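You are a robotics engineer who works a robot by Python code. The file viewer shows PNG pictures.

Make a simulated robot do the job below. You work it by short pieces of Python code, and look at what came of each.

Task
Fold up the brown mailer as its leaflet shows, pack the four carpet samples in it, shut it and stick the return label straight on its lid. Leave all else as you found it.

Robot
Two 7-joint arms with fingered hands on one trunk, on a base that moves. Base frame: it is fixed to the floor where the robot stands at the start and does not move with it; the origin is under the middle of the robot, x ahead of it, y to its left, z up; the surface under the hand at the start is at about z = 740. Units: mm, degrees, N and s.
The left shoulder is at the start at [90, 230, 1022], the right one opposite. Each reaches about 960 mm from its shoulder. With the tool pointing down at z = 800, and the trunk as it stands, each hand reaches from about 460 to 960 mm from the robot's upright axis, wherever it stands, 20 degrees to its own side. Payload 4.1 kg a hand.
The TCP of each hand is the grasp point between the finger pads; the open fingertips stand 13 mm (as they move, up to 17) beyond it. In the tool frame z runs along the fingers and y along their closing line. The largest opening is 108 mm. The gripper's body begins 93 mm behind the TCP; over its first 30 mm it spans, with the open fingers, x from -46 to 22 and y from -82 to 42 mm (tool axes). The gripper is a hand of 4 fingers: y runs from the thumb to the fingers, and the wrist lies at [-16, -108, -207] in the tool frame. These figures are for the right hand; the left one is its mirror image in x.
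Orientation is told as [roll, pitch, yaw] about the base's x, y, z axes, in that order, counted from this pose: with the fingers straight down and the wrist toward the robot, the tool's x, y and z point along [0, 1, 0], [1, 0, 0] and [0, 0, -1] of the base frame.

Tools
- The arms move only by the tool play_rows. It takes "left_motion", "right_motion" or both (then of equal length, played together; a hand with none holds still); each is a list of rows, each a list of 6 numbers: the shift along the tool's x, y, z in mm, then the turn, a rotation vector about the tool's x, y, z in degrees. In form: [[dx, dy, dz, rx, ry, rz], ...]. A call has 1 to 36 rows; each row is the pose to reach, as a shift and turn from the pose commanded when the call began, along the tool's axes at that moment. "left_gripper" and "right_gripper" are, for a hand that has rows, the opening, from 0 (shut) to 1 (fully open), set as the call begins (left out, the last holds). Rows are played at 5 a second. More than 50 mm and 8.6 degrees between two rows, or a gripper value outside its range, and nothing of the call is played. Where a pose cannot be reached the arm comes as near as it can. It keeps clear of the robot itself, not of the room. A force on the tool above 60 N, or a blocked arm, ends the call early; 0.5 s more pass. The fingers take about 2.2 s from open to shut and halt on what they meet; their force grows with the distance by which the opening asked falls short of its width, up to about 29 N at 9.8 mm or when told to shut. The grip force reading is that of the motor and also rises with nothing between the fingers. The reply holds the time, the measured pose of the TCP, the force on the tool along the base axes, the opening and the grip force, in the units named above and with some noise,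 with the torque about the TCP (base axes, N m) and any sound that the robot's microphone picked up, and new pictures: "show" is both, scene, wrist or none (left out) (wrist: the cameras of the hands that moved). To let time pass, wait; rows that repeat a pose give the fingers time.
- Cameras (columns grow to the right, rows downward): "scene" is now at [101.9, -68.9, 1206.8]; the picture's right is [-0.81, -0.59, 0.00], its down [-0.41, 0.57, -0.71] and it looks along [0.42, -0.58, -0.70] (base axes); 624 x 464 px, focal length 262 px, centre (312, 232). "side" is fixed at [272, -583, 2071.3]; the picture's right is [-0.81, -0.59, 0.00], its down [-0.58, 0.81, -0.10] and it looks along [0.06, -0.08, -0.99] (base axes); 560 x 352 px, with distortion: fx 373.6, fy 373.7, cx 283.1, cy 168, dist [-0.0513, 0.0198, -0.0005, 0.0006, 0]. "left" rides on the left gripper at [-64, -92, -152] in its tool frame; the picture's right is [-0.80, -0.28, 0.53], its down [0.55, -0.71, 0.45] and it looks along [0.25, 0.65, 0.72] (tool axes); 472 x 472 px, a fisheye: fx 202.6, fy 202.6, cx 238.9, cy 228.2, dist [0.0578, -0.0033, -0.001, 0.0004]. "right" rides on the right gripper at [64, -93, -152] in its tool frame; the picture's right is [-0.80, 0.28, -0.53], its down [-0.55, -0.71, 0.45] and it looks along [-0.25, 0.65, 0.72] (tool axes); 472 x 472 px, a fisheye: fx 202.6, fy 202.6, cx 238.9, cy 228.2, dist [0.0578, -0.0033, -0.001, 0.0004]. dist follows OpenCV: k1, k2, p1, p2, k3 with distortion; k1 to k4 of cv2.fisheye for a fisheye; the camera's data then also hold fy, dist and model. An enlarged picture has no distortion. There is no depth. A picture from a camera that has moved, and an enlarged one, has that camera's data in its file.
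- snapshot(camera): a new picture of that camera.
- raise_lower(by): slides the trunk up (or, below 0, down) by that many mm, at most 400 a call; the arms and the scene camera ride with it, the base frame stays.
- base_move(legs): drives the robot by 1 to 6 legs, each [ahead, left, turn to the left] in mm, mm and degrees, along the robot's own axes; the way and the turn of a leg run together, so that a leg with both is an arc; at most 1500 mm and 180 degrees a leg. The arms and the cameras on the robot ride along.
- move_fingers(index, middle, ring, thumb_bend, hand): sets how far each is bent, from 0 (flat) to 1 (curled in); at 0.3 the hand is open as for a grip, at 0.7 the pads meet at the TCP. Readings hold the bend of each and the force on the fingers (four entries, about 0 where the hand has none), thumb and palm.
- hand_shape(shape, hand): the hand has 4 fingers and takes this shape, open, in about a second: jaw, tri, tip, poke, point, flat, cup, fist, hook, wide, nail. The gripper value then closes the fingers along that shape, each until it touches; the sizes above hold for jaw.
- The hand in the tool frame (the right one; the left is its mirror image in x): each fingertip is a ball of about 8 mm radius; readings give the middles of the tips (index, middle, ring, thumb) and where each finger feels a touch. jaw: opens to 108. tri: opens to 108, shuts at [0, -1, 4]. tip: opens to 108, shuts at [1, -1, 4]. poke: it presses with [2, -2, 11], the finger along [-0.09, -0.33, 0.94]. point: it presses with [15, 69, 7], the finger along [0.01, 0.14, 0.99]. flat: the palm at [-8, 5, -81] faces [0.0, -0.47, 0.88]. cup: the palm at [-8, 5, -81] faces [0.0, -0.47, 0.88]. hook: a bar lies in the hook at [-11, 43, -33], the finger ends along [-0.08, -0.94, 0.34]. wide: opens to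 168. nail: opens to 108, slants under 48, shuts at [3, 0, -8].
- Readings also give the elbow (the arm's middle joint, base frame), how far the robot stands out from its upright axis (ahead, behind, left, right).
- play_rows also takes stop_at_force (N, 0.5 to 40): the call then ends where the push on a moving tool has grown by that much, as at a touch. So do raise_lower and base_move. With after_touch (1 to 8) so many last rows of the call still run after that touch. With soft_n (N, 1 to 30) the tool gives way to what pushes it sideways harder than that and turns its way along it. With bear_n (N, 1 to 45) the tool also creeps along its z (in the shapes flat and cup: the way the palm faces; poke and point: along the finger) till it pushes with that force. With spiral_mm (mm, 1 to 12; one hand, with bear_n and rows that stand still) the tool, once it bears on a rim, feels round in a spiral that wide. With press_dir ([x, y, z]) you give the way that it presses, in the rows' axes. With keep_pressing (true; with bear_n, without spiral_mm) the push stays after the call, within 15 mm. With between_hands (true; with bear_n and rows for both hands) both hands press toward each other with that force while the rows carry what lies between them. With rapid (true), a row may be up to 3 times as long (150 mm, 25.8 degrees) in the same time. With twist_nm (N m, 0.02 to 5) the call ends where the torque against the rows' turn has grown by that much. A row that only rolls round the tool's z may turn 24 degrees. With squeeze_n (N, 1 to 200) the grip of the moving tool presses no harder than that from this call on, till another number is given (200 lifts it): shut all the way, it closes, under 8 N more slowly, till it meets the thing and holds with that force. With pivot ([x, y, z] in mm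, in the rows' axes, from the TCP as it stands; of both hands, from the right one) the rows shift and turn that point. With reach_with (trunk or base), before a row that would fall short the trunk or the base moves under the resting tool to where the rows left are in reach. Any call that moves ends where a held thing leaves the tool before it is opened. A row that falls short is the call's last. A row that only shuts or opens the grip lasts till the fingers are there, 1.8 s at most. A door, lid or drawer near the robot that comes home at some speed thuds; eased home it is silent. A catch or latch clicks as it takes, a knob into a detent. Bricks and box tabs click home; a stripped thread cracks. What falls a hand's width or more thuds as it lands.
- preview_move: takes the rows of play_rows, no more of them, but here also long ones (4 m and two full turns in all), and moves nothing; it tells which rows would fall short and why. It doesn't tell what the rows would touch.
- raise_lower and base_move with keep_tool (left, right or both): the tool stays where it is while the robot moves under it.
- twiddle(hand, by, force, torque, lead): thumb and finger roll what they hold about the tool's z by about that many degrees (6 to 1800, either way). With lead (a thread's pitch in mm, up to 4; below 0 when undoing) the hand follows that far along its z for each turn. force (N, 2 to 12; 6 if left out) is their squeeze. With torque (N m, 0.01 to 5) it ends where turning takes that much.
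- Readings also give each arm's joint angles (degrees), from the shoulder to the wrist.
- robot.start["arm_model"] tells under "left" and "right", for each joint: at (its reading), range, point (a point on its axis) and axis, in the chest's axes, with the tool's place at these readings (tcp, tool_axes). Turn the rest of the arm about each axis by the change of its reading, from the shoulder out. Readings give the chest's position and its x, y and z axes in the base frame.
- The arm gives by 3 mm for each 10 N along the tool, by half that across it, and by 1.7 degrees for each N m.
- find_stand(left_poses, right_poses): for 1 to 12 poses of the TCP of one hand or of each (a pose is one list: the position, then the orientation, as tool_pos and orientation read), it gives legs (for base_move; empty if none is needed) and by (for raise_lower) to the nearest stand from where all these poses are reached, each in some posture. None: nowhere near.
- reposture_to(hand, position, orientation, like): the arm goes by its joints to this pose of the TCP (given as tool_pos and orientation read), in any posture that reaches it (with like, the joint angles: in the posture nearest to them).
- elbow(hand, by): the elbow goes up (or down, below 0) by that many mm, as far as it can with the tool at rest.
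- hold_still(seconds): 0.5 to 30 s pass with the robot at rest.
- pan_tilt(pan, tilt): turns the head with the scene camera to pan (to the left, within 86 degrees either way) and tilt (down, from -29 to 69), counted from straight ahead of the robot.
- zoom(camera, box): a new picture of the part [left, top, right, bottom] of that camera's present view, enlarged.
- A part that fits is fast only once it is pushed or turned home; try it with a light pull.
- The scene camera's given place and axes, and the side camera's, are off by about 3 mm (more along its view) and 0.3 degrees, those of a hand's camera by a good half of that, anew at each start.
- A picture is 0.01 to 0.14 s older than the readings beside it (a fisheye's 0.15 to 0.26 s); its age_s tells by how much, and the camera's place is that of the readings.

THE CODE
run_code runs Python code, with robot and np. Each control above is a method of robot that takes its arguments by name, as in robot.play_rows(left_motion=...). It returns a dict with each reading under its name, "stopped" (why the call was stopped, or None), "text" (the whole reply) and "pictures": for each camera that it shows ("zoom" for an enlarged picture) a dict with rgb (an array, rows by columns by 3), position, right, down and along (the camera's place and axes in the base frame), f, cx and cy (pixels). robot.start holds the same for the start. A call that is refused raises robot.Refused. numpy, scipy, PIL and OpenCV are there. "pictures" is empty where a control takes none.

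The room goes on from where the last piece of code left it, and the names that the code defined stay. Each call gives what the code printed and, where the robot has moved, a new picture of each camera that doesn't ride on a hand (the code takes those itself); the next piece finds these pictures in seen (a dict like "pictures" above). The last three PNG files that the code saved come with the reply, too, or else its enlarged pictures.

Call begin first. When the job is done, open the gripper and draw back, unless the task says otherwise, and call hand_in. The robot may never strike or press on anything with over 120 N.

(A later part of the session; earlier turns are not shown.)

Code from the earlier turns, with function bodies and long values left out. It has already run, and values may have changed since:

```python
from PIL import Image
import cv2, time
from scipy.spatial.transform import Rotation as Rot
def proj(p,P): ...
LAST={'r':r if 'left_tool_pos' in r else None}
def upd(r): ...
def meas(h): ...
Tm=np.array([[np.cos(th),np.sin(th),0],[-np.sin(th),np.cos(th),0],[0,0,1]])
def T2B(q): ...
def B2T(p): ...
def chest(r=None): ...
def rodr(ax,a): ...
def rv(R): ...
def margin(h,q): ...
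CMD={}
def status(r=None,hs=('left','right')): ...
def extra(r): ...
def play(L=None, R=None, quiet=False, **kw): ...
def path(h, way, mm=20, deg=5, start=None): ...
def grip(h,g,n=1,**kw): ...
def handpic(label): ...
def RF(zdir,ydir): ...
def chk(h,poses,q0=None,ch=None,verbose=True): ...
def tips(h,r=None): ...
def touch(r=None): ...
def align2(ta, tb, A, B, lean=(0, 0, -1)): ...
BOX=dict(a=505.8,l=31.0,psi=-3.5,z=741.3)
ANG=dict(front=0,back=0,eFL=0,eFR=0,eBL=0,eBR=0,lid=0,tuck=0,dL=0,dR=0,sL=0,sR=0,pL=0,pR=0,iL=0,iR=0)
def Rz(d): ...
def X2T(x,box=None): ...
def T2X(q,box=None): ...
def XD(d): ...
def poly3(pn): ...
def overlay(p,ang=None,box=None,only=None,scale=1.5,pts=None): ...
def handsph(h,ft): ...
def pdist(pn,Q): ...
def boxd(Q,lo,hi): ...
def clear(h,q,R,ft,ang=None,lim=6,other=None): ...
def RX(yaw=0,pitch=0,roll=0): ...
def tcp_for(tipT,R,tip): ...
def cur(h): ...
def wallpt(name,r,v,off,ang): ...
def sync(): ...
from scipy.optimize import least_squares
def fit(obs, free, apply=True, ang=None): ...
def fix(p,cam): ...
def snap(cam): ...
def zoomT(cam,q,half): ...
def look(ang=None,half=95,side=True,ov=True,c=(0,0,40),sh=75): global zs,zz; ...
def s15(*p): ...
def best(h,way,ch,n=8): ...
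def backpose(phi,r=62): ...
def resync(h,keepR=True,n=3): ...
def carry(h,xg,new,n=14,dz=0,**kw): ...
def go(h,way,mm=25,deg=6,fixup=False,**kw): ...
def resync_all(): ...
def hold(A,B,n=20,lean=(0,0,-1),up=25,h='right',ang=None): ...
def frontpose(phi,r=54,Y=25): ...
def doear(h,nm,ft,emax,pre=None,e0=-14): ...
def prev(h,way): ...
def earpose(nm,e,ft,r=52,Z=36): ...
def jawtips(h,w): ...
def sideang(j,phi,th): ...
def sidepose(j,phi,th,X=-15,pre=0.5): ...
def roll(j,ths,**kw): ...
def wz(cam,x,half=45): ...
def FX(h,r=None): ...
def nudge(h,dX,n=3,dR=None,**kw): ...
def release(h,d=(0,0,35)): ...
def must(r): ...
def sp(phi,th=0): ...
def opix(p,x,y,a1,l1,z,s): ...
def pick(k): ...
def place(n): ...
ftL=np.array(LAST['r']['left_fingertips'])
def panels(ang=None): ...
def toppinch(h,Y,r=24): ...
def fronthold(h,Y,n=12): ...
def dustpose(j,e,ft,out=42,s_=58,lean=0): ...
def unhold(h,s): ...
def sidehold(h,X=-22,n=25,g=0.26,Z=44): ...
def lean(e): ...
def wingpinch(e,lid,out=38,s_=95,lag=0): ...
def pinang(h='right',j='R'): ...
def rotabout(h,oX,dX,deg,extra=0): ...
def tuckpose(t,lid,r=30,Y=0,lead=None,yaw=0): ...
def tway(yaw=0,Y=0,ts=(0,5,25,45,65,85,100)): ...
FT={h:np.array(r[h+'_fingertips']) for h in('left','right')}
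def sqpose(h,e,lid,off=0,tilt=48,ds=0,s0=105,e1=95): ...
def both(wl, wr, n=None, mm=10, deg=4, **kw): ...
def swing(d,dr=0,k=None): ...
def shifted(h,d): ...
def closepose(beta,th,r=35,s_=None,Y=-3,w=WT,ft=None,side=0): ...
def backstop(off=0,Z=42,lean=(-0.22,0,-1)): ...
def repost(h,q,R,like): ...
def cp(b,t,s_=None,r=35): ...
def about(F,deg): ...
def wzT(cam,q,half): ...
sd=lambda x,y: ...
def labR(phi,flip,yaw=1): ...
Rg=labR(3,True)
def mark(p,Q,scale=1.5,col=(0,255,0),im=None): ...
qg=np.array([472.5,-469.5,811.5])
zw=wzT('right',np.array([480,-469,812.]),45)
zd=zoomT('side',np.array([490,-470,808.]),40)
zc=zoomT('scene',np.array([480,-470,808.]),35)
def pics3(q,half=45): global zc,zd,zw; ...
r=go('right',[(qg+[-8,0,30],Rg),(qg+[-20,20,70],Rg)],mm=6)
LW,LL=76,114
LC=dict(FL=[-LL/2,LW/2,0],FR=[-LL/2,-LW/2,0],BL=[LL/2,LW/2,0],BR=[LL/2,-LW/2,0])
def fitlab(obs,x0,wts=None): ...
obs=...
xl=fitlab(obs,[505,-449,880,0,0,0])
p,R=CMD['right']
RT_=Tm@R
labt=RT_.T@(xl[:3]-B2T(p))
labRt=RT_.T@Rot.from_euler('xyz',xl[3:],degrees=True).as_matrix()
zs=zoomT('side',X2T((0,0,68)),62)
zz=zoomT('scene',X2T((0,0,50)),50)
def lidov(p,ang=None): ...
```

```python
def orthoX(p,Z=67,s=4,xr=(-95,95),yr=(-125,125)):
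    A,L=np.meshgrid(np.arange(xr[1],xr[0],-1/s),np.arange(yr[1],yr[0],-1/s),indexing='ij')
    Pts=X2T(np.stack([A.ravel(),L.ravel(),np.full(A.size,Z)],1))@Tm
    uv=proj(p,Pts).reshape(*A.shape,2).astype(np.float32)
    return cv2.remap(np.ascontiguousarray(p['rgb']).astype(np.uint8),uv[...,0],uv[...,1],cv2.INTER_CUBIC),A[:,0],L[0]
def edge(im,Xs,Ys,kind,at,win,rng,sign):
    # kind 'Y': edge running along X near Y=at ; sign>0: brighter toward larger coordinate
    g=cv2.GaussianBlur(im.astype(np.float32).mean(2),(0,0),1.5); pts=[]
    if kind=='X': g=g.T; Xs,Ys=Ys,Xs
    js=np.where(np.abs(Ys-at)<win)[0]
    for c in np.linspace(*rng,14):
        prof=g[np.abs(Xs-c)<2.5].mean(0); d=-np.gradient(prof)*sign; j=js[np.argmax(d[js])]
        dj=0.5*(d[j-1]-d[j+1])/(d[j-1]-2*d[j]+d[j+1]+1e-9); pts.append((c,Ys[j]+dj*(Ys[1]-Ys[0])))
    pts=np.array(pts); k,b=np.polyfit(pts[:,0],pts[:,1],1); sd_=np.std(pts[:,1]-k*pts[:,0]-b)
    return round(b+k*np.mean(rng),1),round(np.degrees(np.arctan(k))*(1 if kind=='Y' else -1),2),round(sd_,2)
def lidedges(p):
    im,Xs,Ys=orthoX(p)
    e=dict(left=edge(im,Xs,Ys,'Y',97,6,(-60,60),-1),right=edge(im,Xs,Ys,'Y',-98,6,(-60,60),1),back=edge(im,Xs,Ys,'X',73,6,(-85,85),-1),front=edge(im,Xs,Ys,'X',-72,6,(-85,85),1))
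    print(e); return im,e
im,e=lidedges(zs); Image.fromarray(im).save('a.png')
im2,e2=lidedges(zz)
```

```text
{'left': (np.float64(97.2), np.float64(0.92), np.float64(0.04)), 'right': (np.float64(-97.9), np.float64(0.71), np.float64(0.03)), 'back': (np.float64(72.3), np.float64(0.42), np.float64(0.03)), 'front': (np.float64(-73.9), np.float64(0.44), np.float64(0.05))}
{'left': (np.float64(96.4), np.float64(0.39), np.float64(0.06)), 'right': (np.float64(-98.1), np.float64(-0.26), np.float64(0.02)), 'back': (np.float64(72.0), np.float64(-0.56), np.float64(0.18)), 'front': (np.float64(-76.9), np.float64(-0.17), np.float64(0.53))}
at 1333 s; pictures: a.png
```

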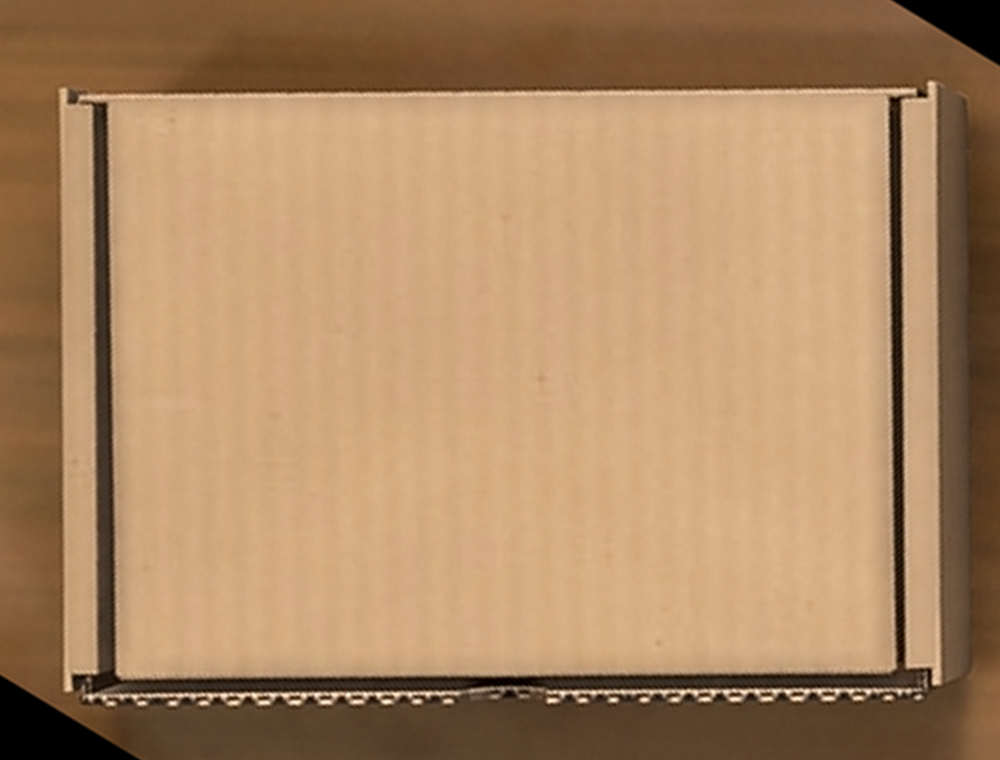

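```python
c=X2T([-0.8,-0.35,0]); BOX.update(a=c[0],l=c[1],psi=BOX['psi']+0.43); ANG.update(lid=91)
FT['right']=np.array(LAST['r']['right_fingertips'])
ZL=68.0
def labpose(tilt,dz=0,dx=0,dy=0,dyaw=0):
    Rm=Rz(BOX['psi']+dyaw)@Rot.from_euler('y',tilt,degrees=True).as_matrix()
    ctr=X2T([57+dx,-19+dy,ZL+dz])-Rm@np.array([57,0,0]); RT_=Rm@labRt.T
    return ctr-RT_@labt,Tm.T@RT_
ftR=FT['right'].copy(); ftR[2]=ftR[1]
for t in (12,14,16,18,20):
    w=labpose(t); print(t,T2X(w[0]),clear('right',*w,ftR,lim=12))
print(ftL)
def pressL(X,Y,Z,yaw=-65,pitch=-25,ft=None):
    R=RX(yaw,pitch); return tcp_for(X2T([X,Y,Z+8]),R,(FT['left'] if ft is None else ft)[0]),R
c0,C0=chest()
for yaw,pitch in((-65,-25),(-80,-25),(-55,-30)):
    w=pressL(42,-19,72,yaw,pitch,np.array(ftL)); print(yaw,pitch,clear('left',*w,ftL,lim=40,other=('right',*labpose(16),ftR)))
    for da in (0,80): print('   ',da,best('left',[(w[0]+[0,40,60],w[1]),w],(c0+T2B(np.array([da,0,0])),C0),n=8)[:2])
print(best('right',[labpose(16,40),labpose(16),(labpose(16)[0]+[-50,0,10],labpose(16)[1])],(c0+T2B(np.array([80,0,0])),C0),n=8)[:3])
```

```text
12 [-47.3 -16.3  90.5] front/index1:1 front/index2:2 front/middle2:4 front/ring2:5 front/middle1:5 front/ring1:5 lid/index2:6 lid/middle2:8 lid/index1:8 lid/ring2:9 tuck/index2:6 tuck/middle2:8 tuck/index1:8 tuck/ring2:9
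14 [-46.4 -16.3  94.2] front/index1:5 front/index2:6 front/middle2:9 front/middle1:9 front/ring1:9 front/ring2:10 lid/index2:10 lid/index1:12 tuck/index2:10 tuck/index1:12
16 [-45.4 -16.3  97.7] front/index1:10 front/index2:10
18 [-44.3 -16.3 101.3] 
20 [-43.1 -16.3 104.8] 
[[-16.3  75.7  -3.2]
 [ 10.5  -7.8 -56.3]
 [ 25.9 -12.  -61. ]
 [-12.3  43.8 -23.9]]
-65 -25 back/ring1:15 back/ring2:15 back/index2:25 back/middle1:26 back/middle2:27 back/thumb2:39 eBL/ring2:27 eBL/middle2:31 eBL/ring1:38 lid/ring1:3 lid/index2:4 lid/ring2:4 lid/middle1:8 lid/middle2:8 lid/thumb2:9 lid/thumb1:20 lid/index1:32 dL/ring2:18 dL/middle2:21 dL/ring1:29 dL/thumb1:30 dL/thumb2:35 sL/ring2:22 sL/middle2:28 sL/thumb1:33 sL/ring1:39 pL/ring2:20 pL/middle2:23 pL/thumb1:30 pL/ring1:32 pL/thumb2:38 iL/ring2:20 iL/middle2:23 iL/thumb1:30 iL/ring1:32 iL/thumb2:38
    0 [(43, [61, 26, -25, 60, 85, -59, -44], [59, 20, -26, 54, 84, -55, -48], 926), (35, [77, 37, -95, 45, -3, 40, 89], [72, 29, -90, 37, -7, 39, 87], 996)]
    80 [(56, [52, 39, -37, 88, 86, -49, -26], [50, 33, -39, 84, 81, -45, -27], 898), (53, [76, 51, -94, 74, -7, 24, 90], [71, 44, -91, 70, -8, 20, 87], 1020)]
-80 -25 back/ring1:3 back/ring2:4 back/middle1:13 back/middle2:14 back/index2:25 back/thumb2:30 back/thumb1:35 eBL/ring2:25 eBL/middle2:28 eBL/thumb1:36 lid/ring1:3 lid/ring2:4 lid/index2:4 lid/middle1:7 lid/middle2:8 lid/thumb2:9 lid/thumb1:20 lid/index1:32 dL/ring2:19 dL/middle2:20 dL/thumb1:28 dL/thumb2:32 dL/ring1:34 sL/ring2:24 sL/middle2:27 sL/thumb1:31 pL/ring2:20 pL/middle2:22 pL/thumb1:29 pL/thumb2:35 pL/ring1:37 iL/ring2:20 iL/middle2:22 iL/thumb1:29 iL/thumb2:35 iL/ring1:37
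    0 []
    80 [(44, [58, 29, -24, 66, 95, -71, -53], [56, 23, -26, 61, 93, -66, -57], 914), (39, [71, 40, -78, 47, -23, 55, 90], [67, 32, -77, 41, -25, 52, 87], 979)]
-55 -30 eFL/thumb1:31 eFL/ring2:34 eFL/middle2:35 eFL/palm:38 back/ring1:25 back/index2:25 back/ring2:26 back/middle1:35 back/middle2:35 eBL/ring2:23 eBL/middle2:32 eBL/ring1:36 lid/ring1:-2 lid/ring2:-2 lid/middle1:3 lid/middle2:3 lid/index2:4 lid/thumb2:6 lid/thumb1:13 lid/index1:30 lid/palm:37 dL/ring2:11 dL/middle2:17 dL/thumb1:23 dL/ring1:26 dL/thumb2:35 dL/palm:37 sL/ring2:16 sL/thumb1:25 sL/middle2:26 sL/palm:34 sL/ring1:37 pL/ring2:12 pL/middle2:20 pL/thumb1:23 pL/ring1:30 pL/palm:34 pL/thumb2:37 iL/ring2:12 iL/middle2:20 iL/thumb1:23 iL/ring1:30 iL/palm:34 iL/thumb2:37
    0 [(53, [70, 42, -83, 60, -13, 21, 95], [66, 35, -81, 55, -12, 19, 89], 973), (47, [78, 45, -100, 69, 29, 15, 64], [72, 37, -94, 63, 26, 13, 61], 1010)]
    80 [(54, [70, 54, -88, 90, 15, 2, 68], [63, 46, -83, 86, 15, -1, 62], 985), (46, [56, 49, -59, 98, 67, -22, 6], [51, 41, -58, 93, 58, -22, 6], 920)]
[(41, [94, 37, -87, 94, -116, 70, 81], [93, 37, -90, 103, -120, 72, 91], 1135), (22, [81, 37, -82, 114, 49, -83, -85], [82, 38, -90, 122, 46, -83, -75], 1063), (0, [38, -23, 7, 109, 153, 107, -7], [28, -23, -1, 117, 154, 108, -6], 777)]
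at 1333 s; pictures: none, as the robot has not moved
```

```python
r=upd(robot.hand_shape(shape='poke',hand='left')); FT['left']=np.array(r['left_fingertips']); print(FT['left'])
TL=15
way=[(np.array([450,-330,900.]),CMD['right'][1]),labpose(TL,50),labpose(TL,15)]
assert prev('right',way)
must(go('right',way,mm=12,deg=2,fixup=True)); print(touch())
upd(robot.hold_still(seconds=1))
def labpts(x):
    Rm=Rot.from_euler('xyz',x[3:],degrees=True).as_matrix(); return [x[:3]+Rm@np.array(LC[k]) for k in LC]
def labnow():
    p,R=CMD['right']; RT_=Tm@R; return np.r_[B2T(p)+RT_@labt,Rot.from_matrix(RT_@labRt).as_euler('xyz',degrees=True)]
def labpics(x=None):
    global zw,zd,zc
    P=labpts(labnow() if x is None else x); q=X2T([0,-10,75])
    zw=wzT('right',q,65); Image.fromarray(mark(zw,P)).save('a.png')
    zd=zoomT('side',q,55); Image.fromarray(mark(zd,P)).save('b.png')
    zc=zoomT('scene',q,48); Image.fromarray(mark(zc,P)).save('c.png')
labpics(); print(labnow())
```

```text
[[ -1.5   6.9   4.4]
 [  9.6  -3.6 -48.6]
 [ 26.7  -7.6 -57.6]
 [ -5.4  -1.6 -43.2]]
every row is in reach
R [ 446.8 -163.9  851.7] F [-0.6 -0.7  0.5] w 0.8 ff [5.1, 3.2, 0.1, 0.0, 8.5, 0.0] q [77, 33, -79, 98, 46, -77, -96]
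{'right': [[7.8, -3.4, 3.5], [-9.4, -3.2, 2.7], None, [2.1, -4.1, 3.4]]}
[ 494.4 -162.7  839.1    0.    15.     2.8]
at 1345 s; pictures: scene, side, a.png, b.png, c.png
```

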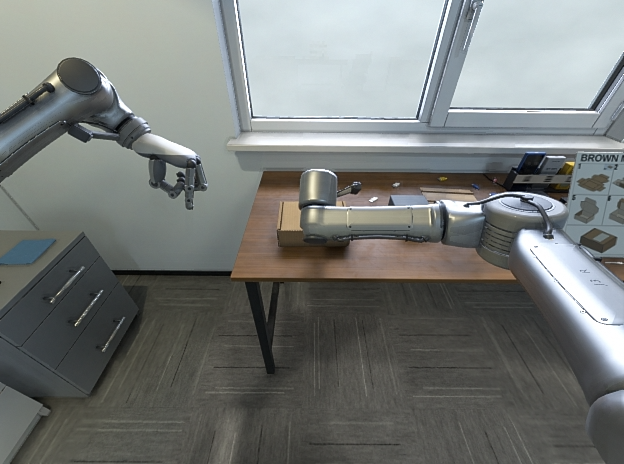

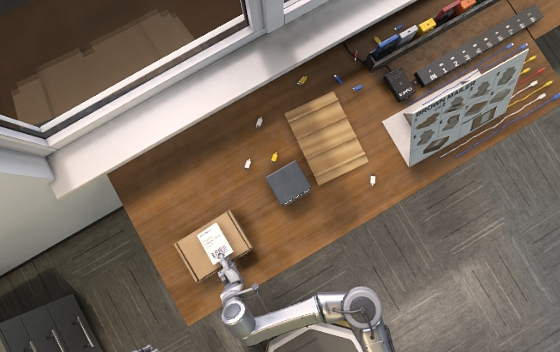

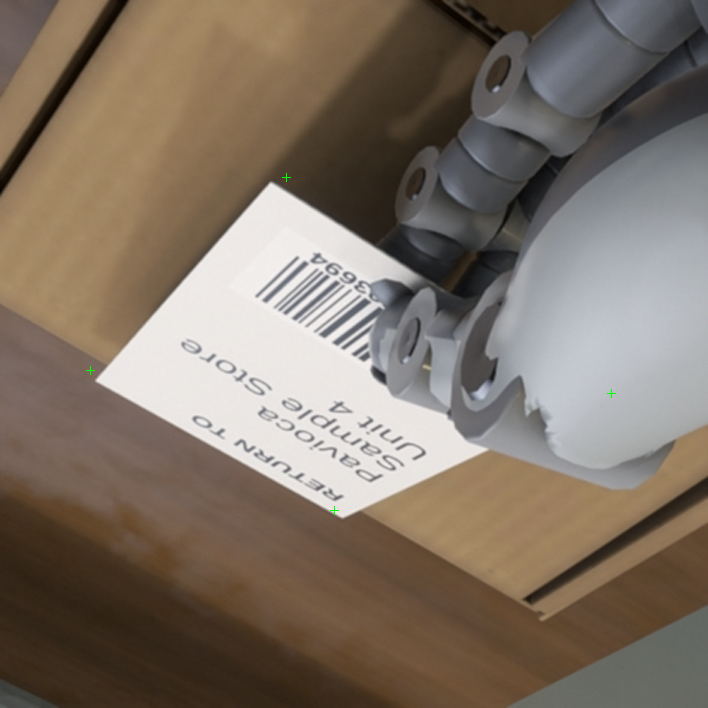

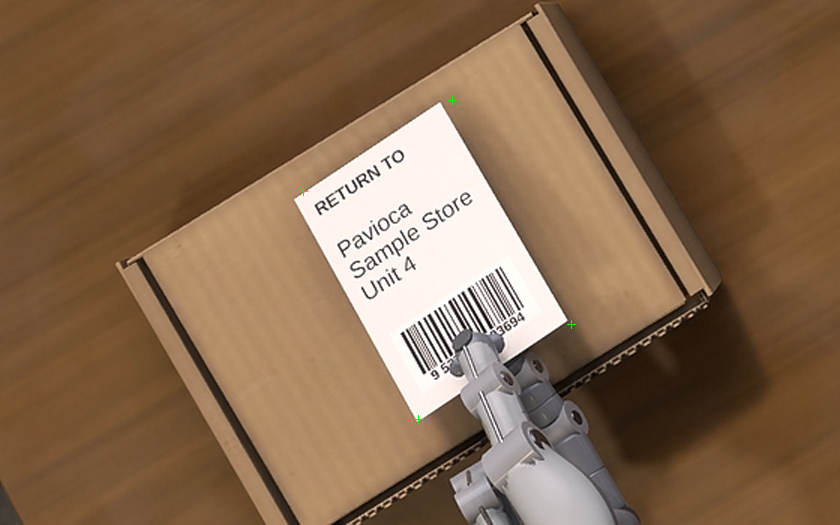

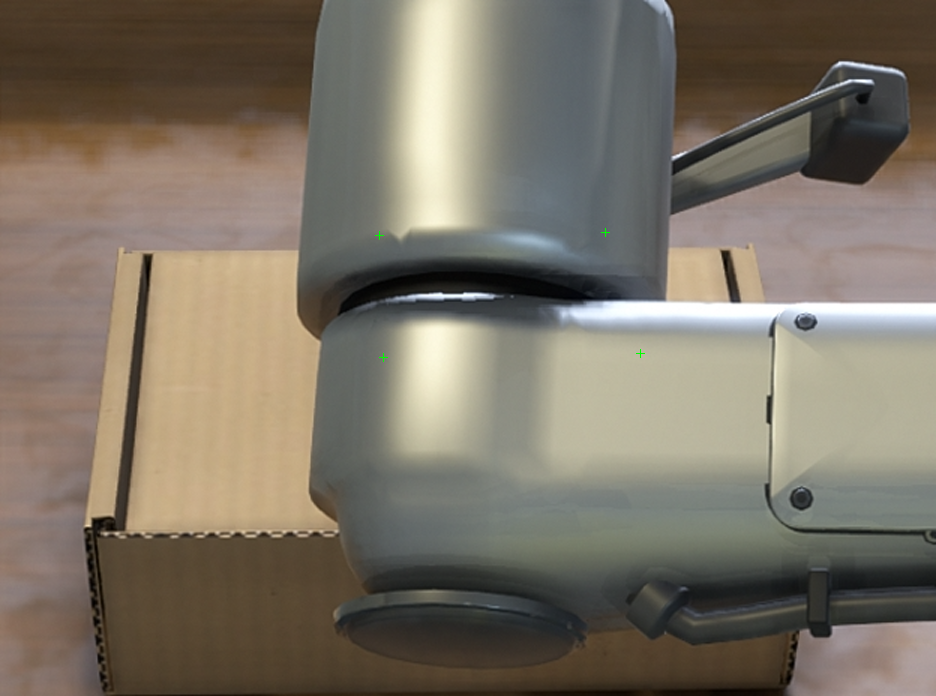

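```python
obs=[(zw,'FR',s15(271,182)),(zw,'BR',s15(95,380)),(zw,'BL',s15(343,518)),(zd,'BL',s15(294,199)),(zd,'BR',s15(441,102)),(zd,'FR',s15(568,321)),(zd,'FL',s15(417,420))]
xl=fitlab(obs,labnow())
def setlab(xl):
    global labt,labRt
    p,R=CMD['right']; RT_=Tm@R
    labt=RT_.T@(xl[:3]-B2T(p)); labRt=RT_.T@Rot.from_euler('xyz',xl[3:],degrees=True).as_matrix()
print([T2X(P) for P in labpts(xl)])
setlab(xl)
must(go('right',[labpose(TL,8)]*2,mm=3,deg=1))
def pressL(X,Y,Z,yaw=-62,pitch=-22):
    R=RX(yaw,pitch); return tcp_for(X2T([X,Y,Z+8]),R,FT['left'][0]),R
way=[(np.array([450,60,930.]),pressL(0,0,0)[1]),pressL(50,20,130),pressL(42,-19,105)]
for w in way+[pressL(42,-19,72)]: print(clear('left',*w,FT['left'],lim=30,other=('right',*labpose(TL),ftR)))
if prev('left',way): must(go('left',way,fixup=True))
labpics(); print(labnow())
```

```text
label centre [ 494.9 -161.1  840.6] roll,pitch,yaw [ 0.9 15.4  4.9] res mm [ 1.   0.9  1.   0.5  0.6  0.6  1.  -0.8  0.8 -0.6  0.4 -0.6  0.6  0.1]
[array([-53.6,  18.6, 115. ]), array([-51.2, -57.4, 113.9]), array([56.2, 22.5, 84.7]), array([ 58.6, -53.4,  83.6])]
R [ 445.4 -164.1  840.8] F [ 1.5 -0.7  0.3] w 0.2 ff [5.1, 3.3, 0.0, 0.0, 8.5, 0.0] q [76, 32, -80, 97, 45, -78, -94]



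back/index2:25 lid/index2:4 lid/thumb1:29 lid/thumb2:30
every row is in reach
L [ 530.4 -152.3  854.4] F [0.8 0.5 0.7] w 0.0 ff [0.0, 0.0, 0.0, 0.0, 0.0, 0.1] q [70, 24, -46, 58, 88, -46, -30]
[ 494.4 -162.7  832.1   -0.    15.     2.8]
at 1353 s; pictures: scene, side, a.png, b.png, c.png
```

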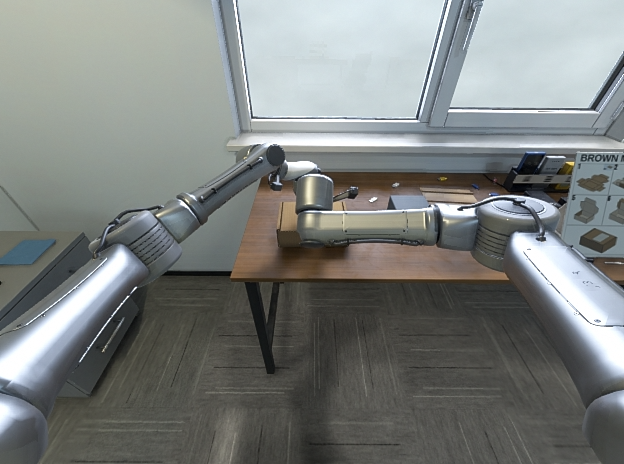

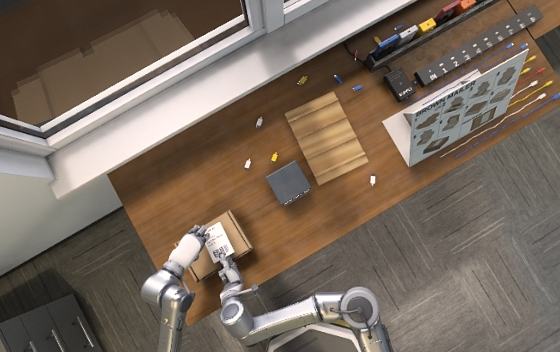

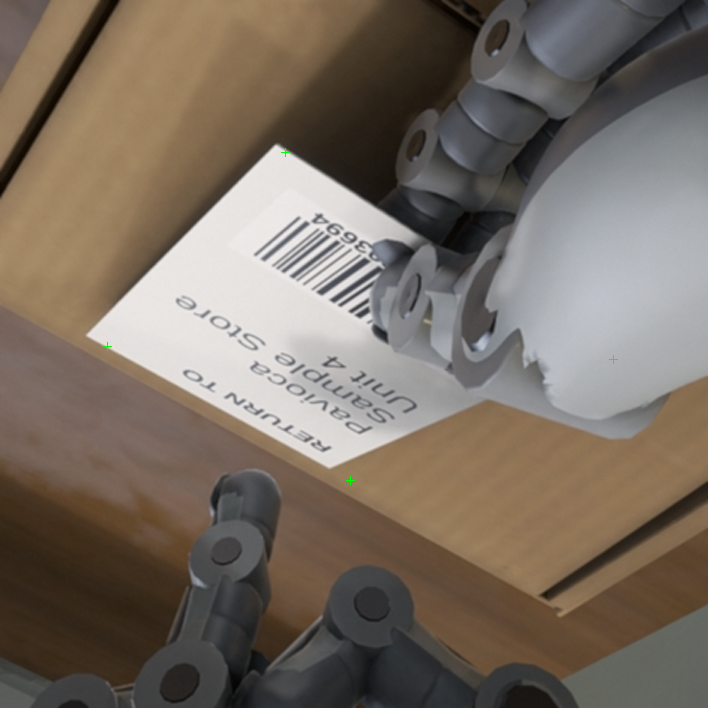

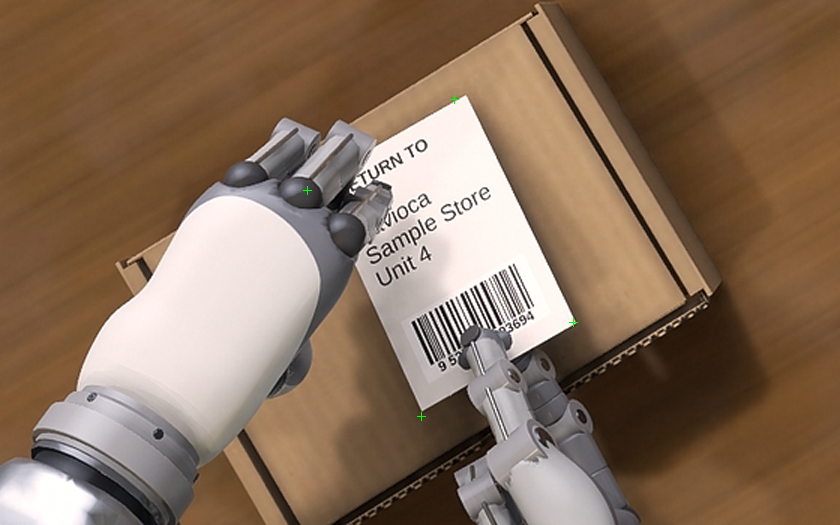

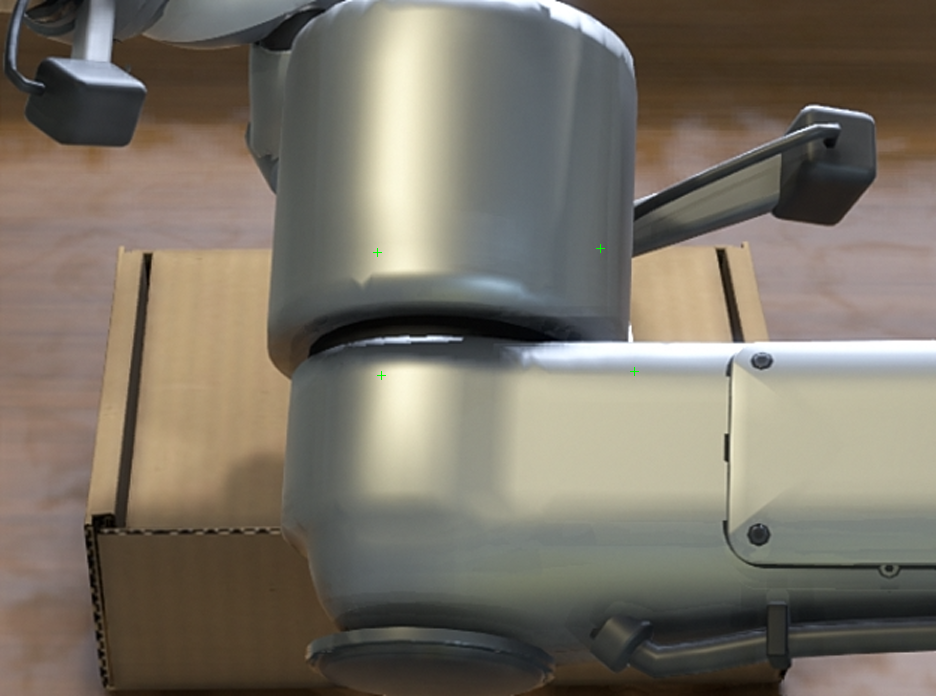

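```python
obs=[(zw,'FR',s15(278,144)),(zw,'BR',s15(86,335)),(zw,'BL',s15(330,468)),(zd,'BR',s15(465,96)),(zd,'FR',s15(575,323)),(zd,'FL',s15(422,411))]
xl=fitlab(obs,labnow()); print([T2X(P) for P in labpts(xl)])
m=meas('right'); print('meas-cmd',B2T(m[0]-CMD['right'][0]),np.degrees(rv(m[1]@CMD['right'][1].T))@Tm.T)
def fixedzoom(): return robot.zoom(camera='right',box=[150,180,290,320])['pictures']['zoom']['rgb']
u=proj(snap('right'),T2B(xl[:3]))[0]; print(u)
bx=[int(u[0]-65),int(u[1]-65),int(u[0]+65),int(u[1]+65)]
a=robot.zoom(camera='right',box=bx)['pictures']['zoom']['rgb']
upd(robot.hold_still(seconds=4))
b=robot.zoom(camera='right',box=bx)['pictures']['zoom']['rgb']
Image.fromarray(np.dstack([a.mean(2),b.mean(2),b.mean(2)]).astype(np.uint8)).resize((708,708)).save('a.png')
zl=wzT('left',X2T([10,-19,80]),60); Image.fromarray(mark(zl,labpts(xl))).save('b.png')
```

```text
label centre [ 494.8 -166.2  831.6] roll,pitch,yaw [-1.9 14.8  0.4] res mm [ 0.6  0.6  0.4  0.3  0.3  0.2  0.7 -0.8  0.6 -0.2  0.1  0.1]
[array([-51.6,  17.8, 103.7]), array([-54.2, -58.1, 106.1]), array([58.5, 13.1, 74.6]), array([ 55.9, -62.8,  76.9])]
meas-cmd [-0.4 -0.7 -2.2] [0.3 0.3 0.1]
[207.8 285.4]
at 1357 s; pictures: scene, side, a.png, b.png
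```

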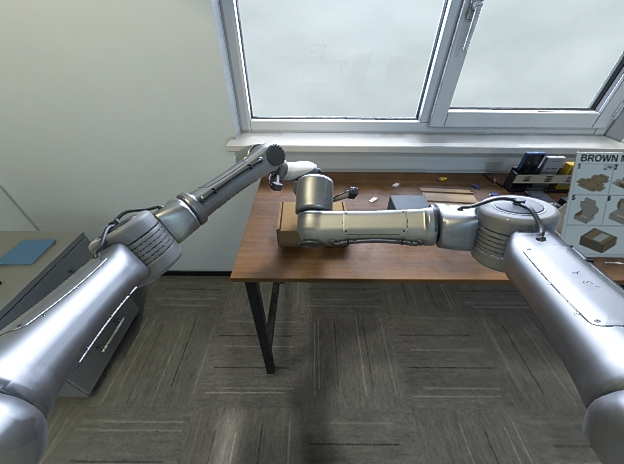

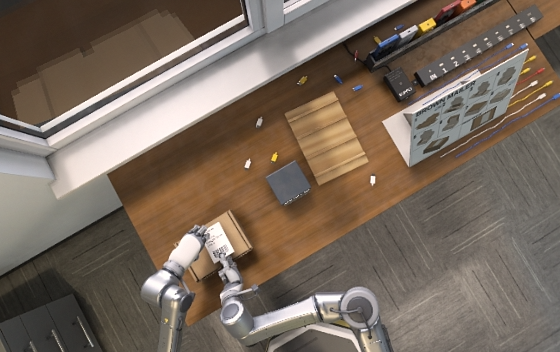

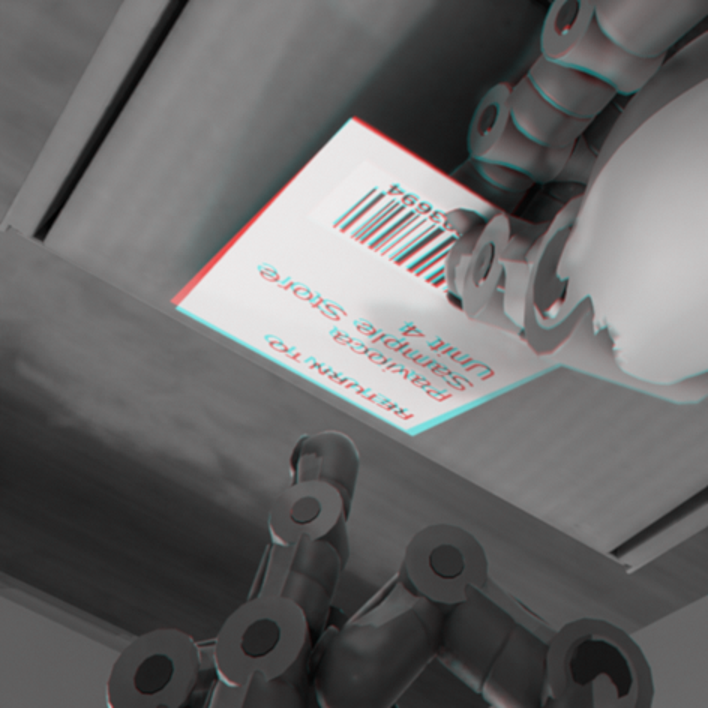

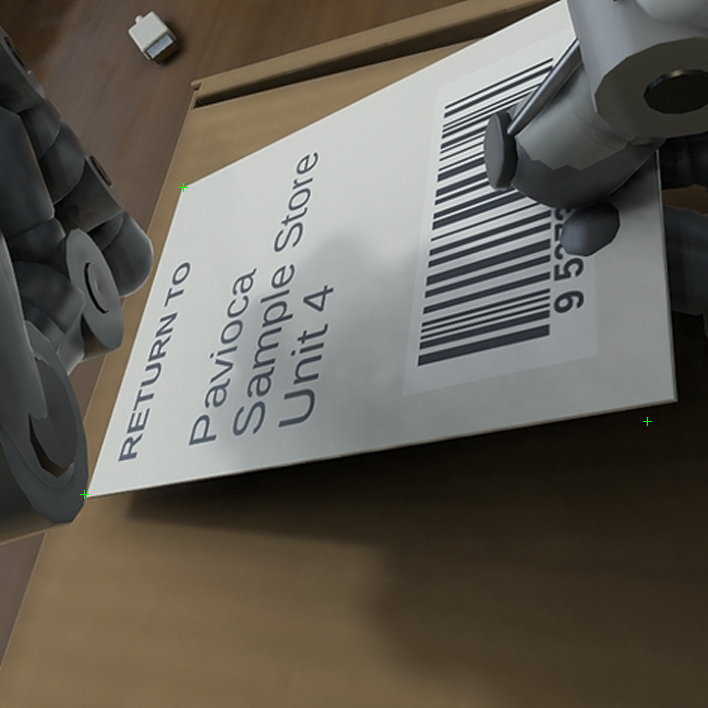

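```python
def labedges(p,tilt,zfar,s=4,show=None,left=False):
    Xs=np.arange(80,-80,-1/s); Ys=np.arange(40,-80,-1/s); A,L=np.meshgrid(Xs,Ys,indexing='ij')
    Z=zfar+(57-A)*np.tan(np.radians(tilt))
    uv=proj(p,X2T(np.stack([A.ravel(),L.ravel(),Z.ravel()],1))@Tm).reshape(*A.shape,2).astype(np.float32)
    im=cv2.remap(np.ascontiguousarray(p['rgb']).astype(np.uint8),uv[...,0],uv[...,1],cv2.INTER_CUBIC)
    b=np.repeat(im[...,2:3],3,2)
    e=dict(right=edge(b,Xs,Ys,'Y',-60,9,(-44,44),1),far=edge(b,Xs,Ys,'X',59,6,(-50,-25),-1))
    if left: e['left']=edge(b,Xs,Ys,'Y',21,7,(-44,44),-1); e['near']=edge(b,Xs,Ys,'X',-59,6,(-50,12),1); e['far']=edge(b,Xs,Ys,'X',59,6,(-50,12),-1)
    if show: Image.fromarray(im).save(show)
    return {k:tuple(float(x) for x in v) for k,v in e.items()}
sidez=lambda: zoomT('side',X2T([0,-10,75]),55)
print(labedges(sidez(),15,76))
r=grip('right',0.0,4,squeeze_n=5); print(r['right_fingertips'])
for i in range(5):
    r=upd(robot.hold_still(seconds=1)); print(labedges(sidez(),15,76,show='a.png'),r['right_finger forces'],r['right_width'])
zl=wzT('left',X2T([10,-19,80]),70); Image.fromarray(mark(zl,labpts(labnow()))).save('b.png')
```

```text
{'right': (-58.6, -0.52, 0.02), 'far': (57.7, -0.33, 0.01)}
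R [ 445.4 -163.   841.1] F [-0.2  0.5  1. ] w 0.0 ff [2.0, 1.8, 0.1, 0.0, 3.9, 0.0] q [76, 31, -80, 97, 45, -78, -94]
[[9.1, 2.3, 3.9], [-10.1, 3.2, 4.9], [-27.3, -5.1, -71.1], [1.0, -10.2, 2.8]]
{'right': (-58.6, -0.57, 0.02), 'far': (57.7, -0.53, 0.01)} [1.9, 1.7, 0.0, 0.1, 3.8, 0.0] 0.0
{'right': (-58.6, -0.59, 0.02), 'far': (57.7, -0.56, 0.01)} [1.9, 1.6, 0.0, 0.0, 3.7, 0.1] 0.0
{'right': (-58.6, -0.61, 0.02), 'far': (57.7, -0.56, 0.01)} [2.0, 1.7, 0.0, 0.1, 3.7, 0.0] 0.0
{'right': (-57.5, 0.9, 0.01), 'far': (57.6, 0.65, 0.01)} [2.0, 1.9, 0.1, 0.0, 4.0, 0.0] 0.0
{'right': (-57.8, 0.48, 0.01), 'far': (57.5, 0.42, 0.01)} [2.1, 1.6, 0.0, 0.1, 3.8, 0.0] 0.0
at 1364 s; pictures: scene, side, a.png, b.png
```

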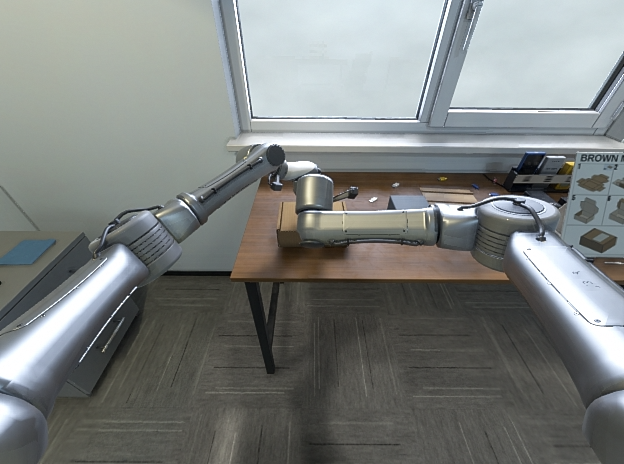

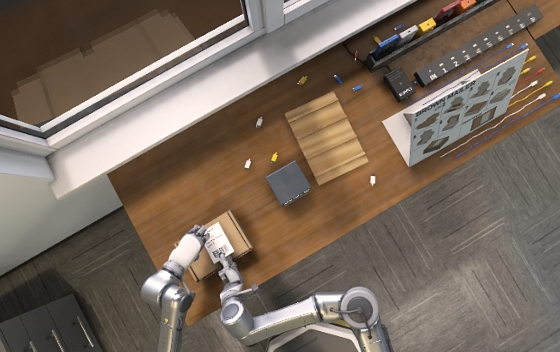

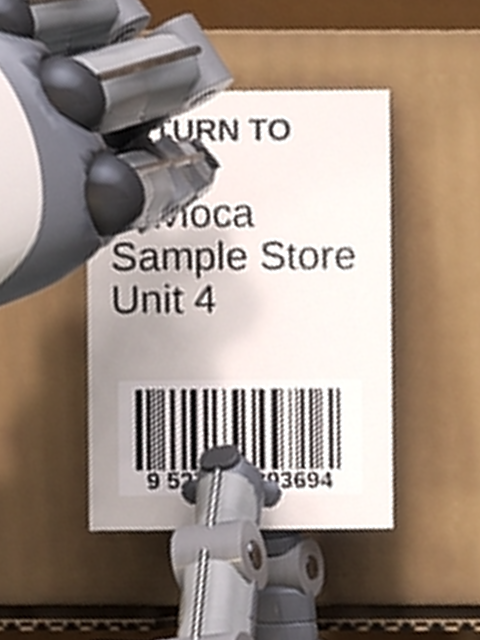

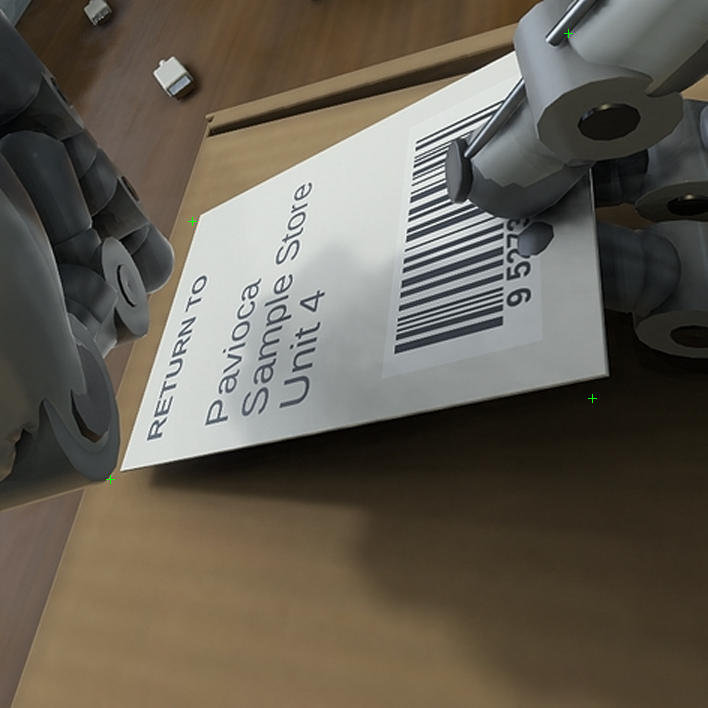

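```python
r=go('right',[shifted('right',(-0.5,0.7,-8))]*3,mm=1.5,stop_at_force=3); print(T2X(tips('right')))
print(labedges(sidez(),15,68,show='a.png'))
zl=wzT('left',X2T([10,-19,80]),70); Image.fromarray(zl['rgb']).resize((708,708)).save('b.png')
zw=wzT('right',X2T([20,-40,70]),45); Image.fromarray(zw['rgb']).resize((708,708)).save('c.png')
```

```text
>> stopped in row 6 (right hand): the force on the tool changed by as much as was asked; the commanded pose now lies on the row's line, as far along as the tool got
STOPPED: stopped in row 6 (right hand): the force on the tool changed by as much as was asked; the commanded pose now lies on the row's line, as far along as the tool got
R [ 443.1 -164.   838.5] F [-1.5 -0.1  0.1] w 0.0 ff [2.2, 3.2, 0.1, 0.0, 3.9, 0.1] q [76, 31, -80, 97, 45, -78, -94]
STOPPED stopped in row 6 (right hand): the force on the tool changed by as much as was asked; the commanded pose now lies on the row's line, as far along as the tool got
[[ -46.5  -27.    94. ]
 [ -46.7   -8.    93.2]
 [-114.2   11.4  123.2]
 [ -43.4  -18.6  106. ]]
{'right': (-56.1, 0.74, 0.01), 'far': (56.8, 0.13, 0.01)}
at 1365 s; pictures: scene, side, a.png, b.png, c.png
```

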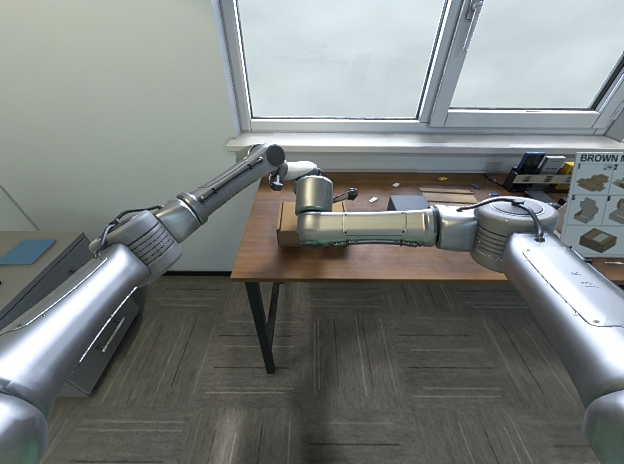

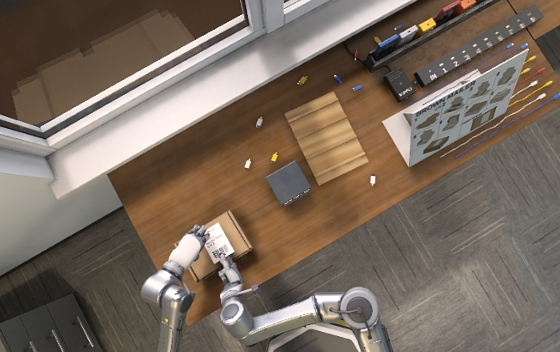

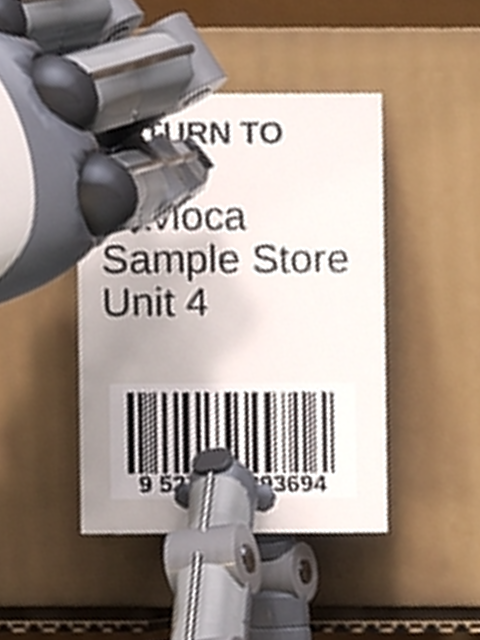

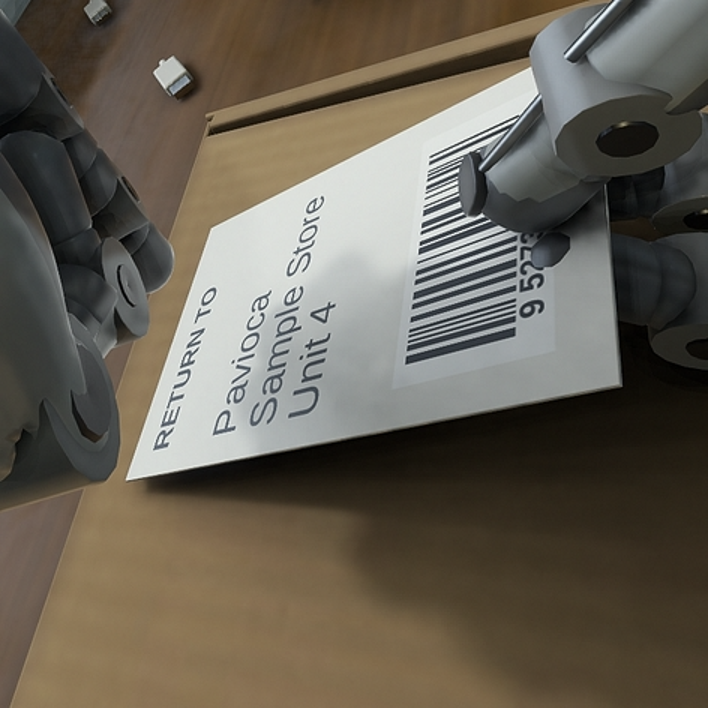

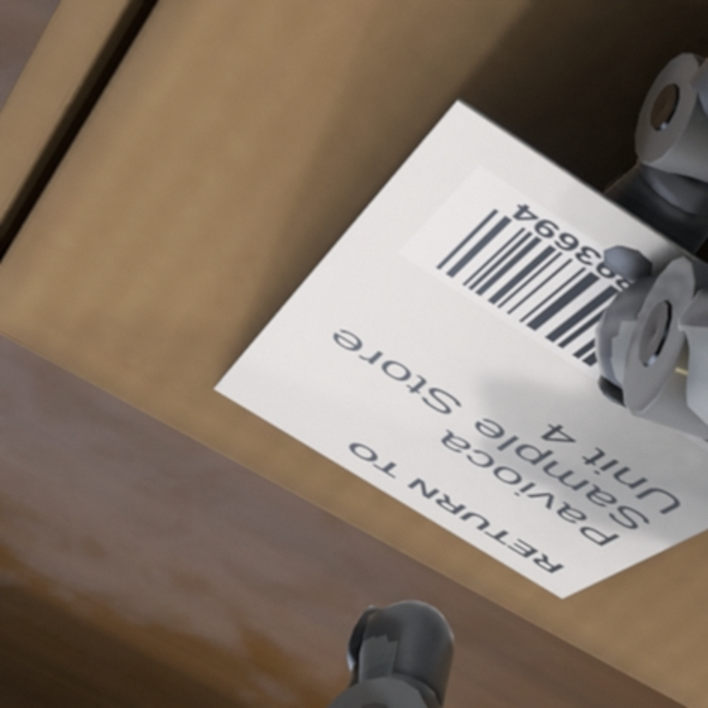

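```python
print(touch())
resync('right')
p,R=CMD['right']; pin=B2T(p)+Tm@R@np.array([0,-3,3.5]); print(T2X(pin))
def tiltR(dpin,deg):
    R2=Tm.T@rodr(XD([0,1,0]),np.radians(deg))@Tm@R; return tcp_for(pin+XD(dpin),R2,[0,-3,3.5]),R2
r=go('right',[tiltR((0.5,-0.3,4),1)]+[tiltR((2.7,-0.7,4),5)]*3,mm=1.5,deg=0.8); print(T2X(tips('right')),touch())
print(labedges(sidez(),19,68,show='a.png'))
zl=wzT('left',X2T([10,-19,80]),70); Image.fromarray(zl['rgb']).resize((708,708)).save('b.png')
zw=wzT('right',X2T([-20,-30,80]),70); Image.fromarray(zw['rgb']).resize((708,708)).save('c.png')
```

```text
{'right': [[9.3, -3.7, 4.2], [-9.6, -4.2, 3.6], None, [0.3, -3.5, 2.3]]}
[-44.9 -17.8  98.9]
R [ 449.  -164.9  842.8] F [-0.6  0.1 -0.1] w 0.0 ff [2.5, 1.9, 0.0, 0.0, 4.5, 0.0] q [78, 31, -78, 94, 52, -79, -98]
[[ -41.   -28.1   98.5]
 [ -40.9  -10.5   97.1]
 [-105.8   10.5  132.8]
 [ -36.8  -19.8  109.8]] {'right': [[9.4, -3.0, 4.1], [-9.3, -2.7, 3.0], None, [0.9, -4.7, 4.2]]}
{'right': (-57.2, 1.06, 0.01), 'far': (59.8, 1.63, 0.02)}
at 1370 s; pictures: scene, side, a.png, b.png, c.png
```

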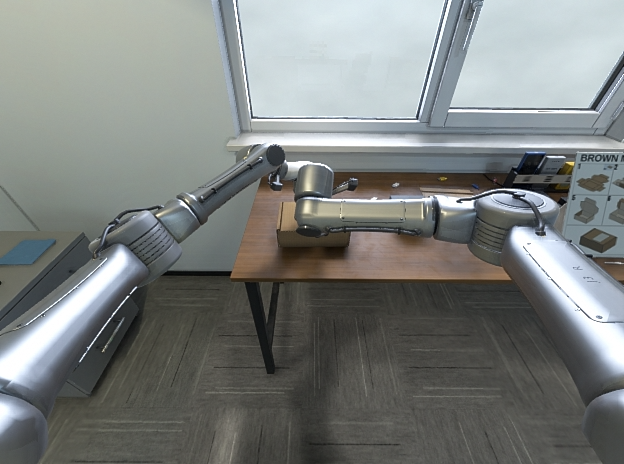

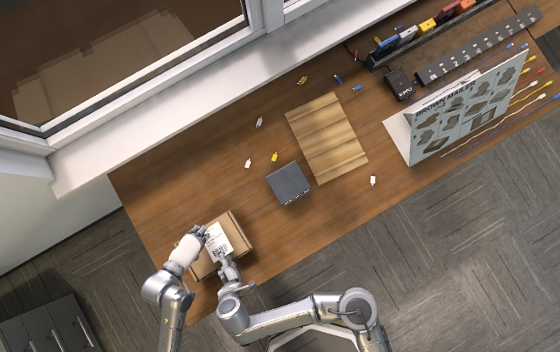

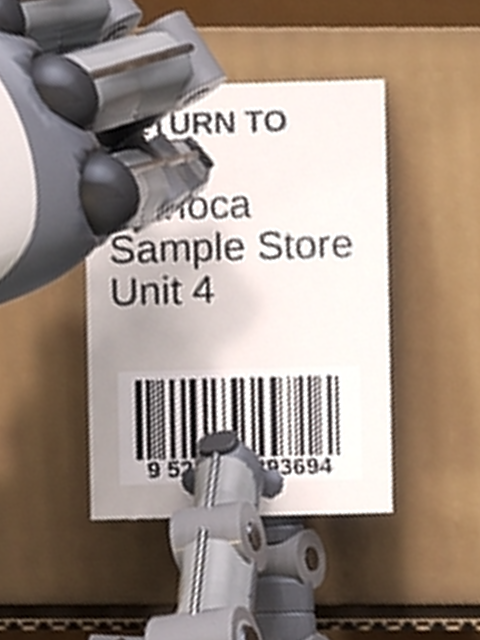

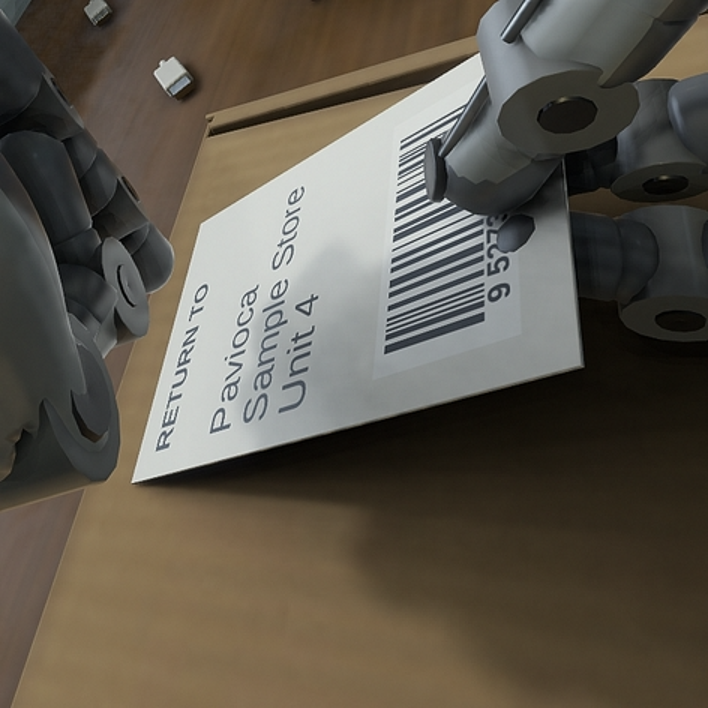

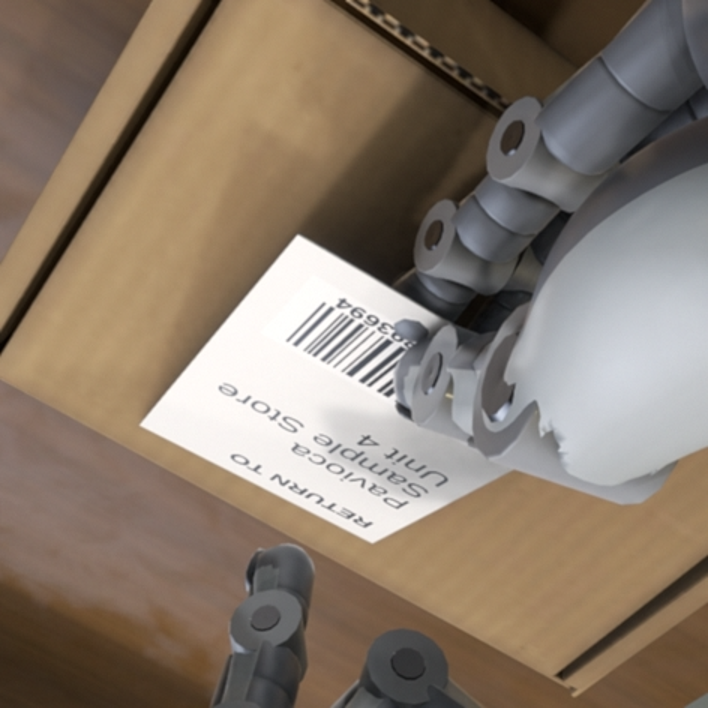

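```python
q2,R2=rotabout('right',[5,-19,80],[0,0,1],-1.2)
r=go('right',[(q2+XD([-2.5,0,-0.5]),R2)]*4,mm=1,deg=0.5)
for i in range(2):
    upd(robot.hold_still(seconds=0.6)); print(labedges(sidez(),19,68,show='a.png'))
zl=wzT('left',X2T([30,-19,75]),60); Image.fromarray(zl['rgb']).resize((708,708)).save('b.png')
```

```text
R [ 446.3 -164.7  843.6] F [ 0.5  0.  -0.2] w 0.0 ff [2.5, 1.9, 0.1, 0.0, 4.5, 0.0] q [78, 30, -78, 94, 52, -80, -97]
{'right': (-59.4, -2.27, 0.02), 'far': (56.5, -1.84, 0.01)}
{'right': (-58.5, -1.35, 0.02), 'far': (56.2, -1.12, 0.01)}
at 1372 s; pictures: scene, side, a.png, b.png
```

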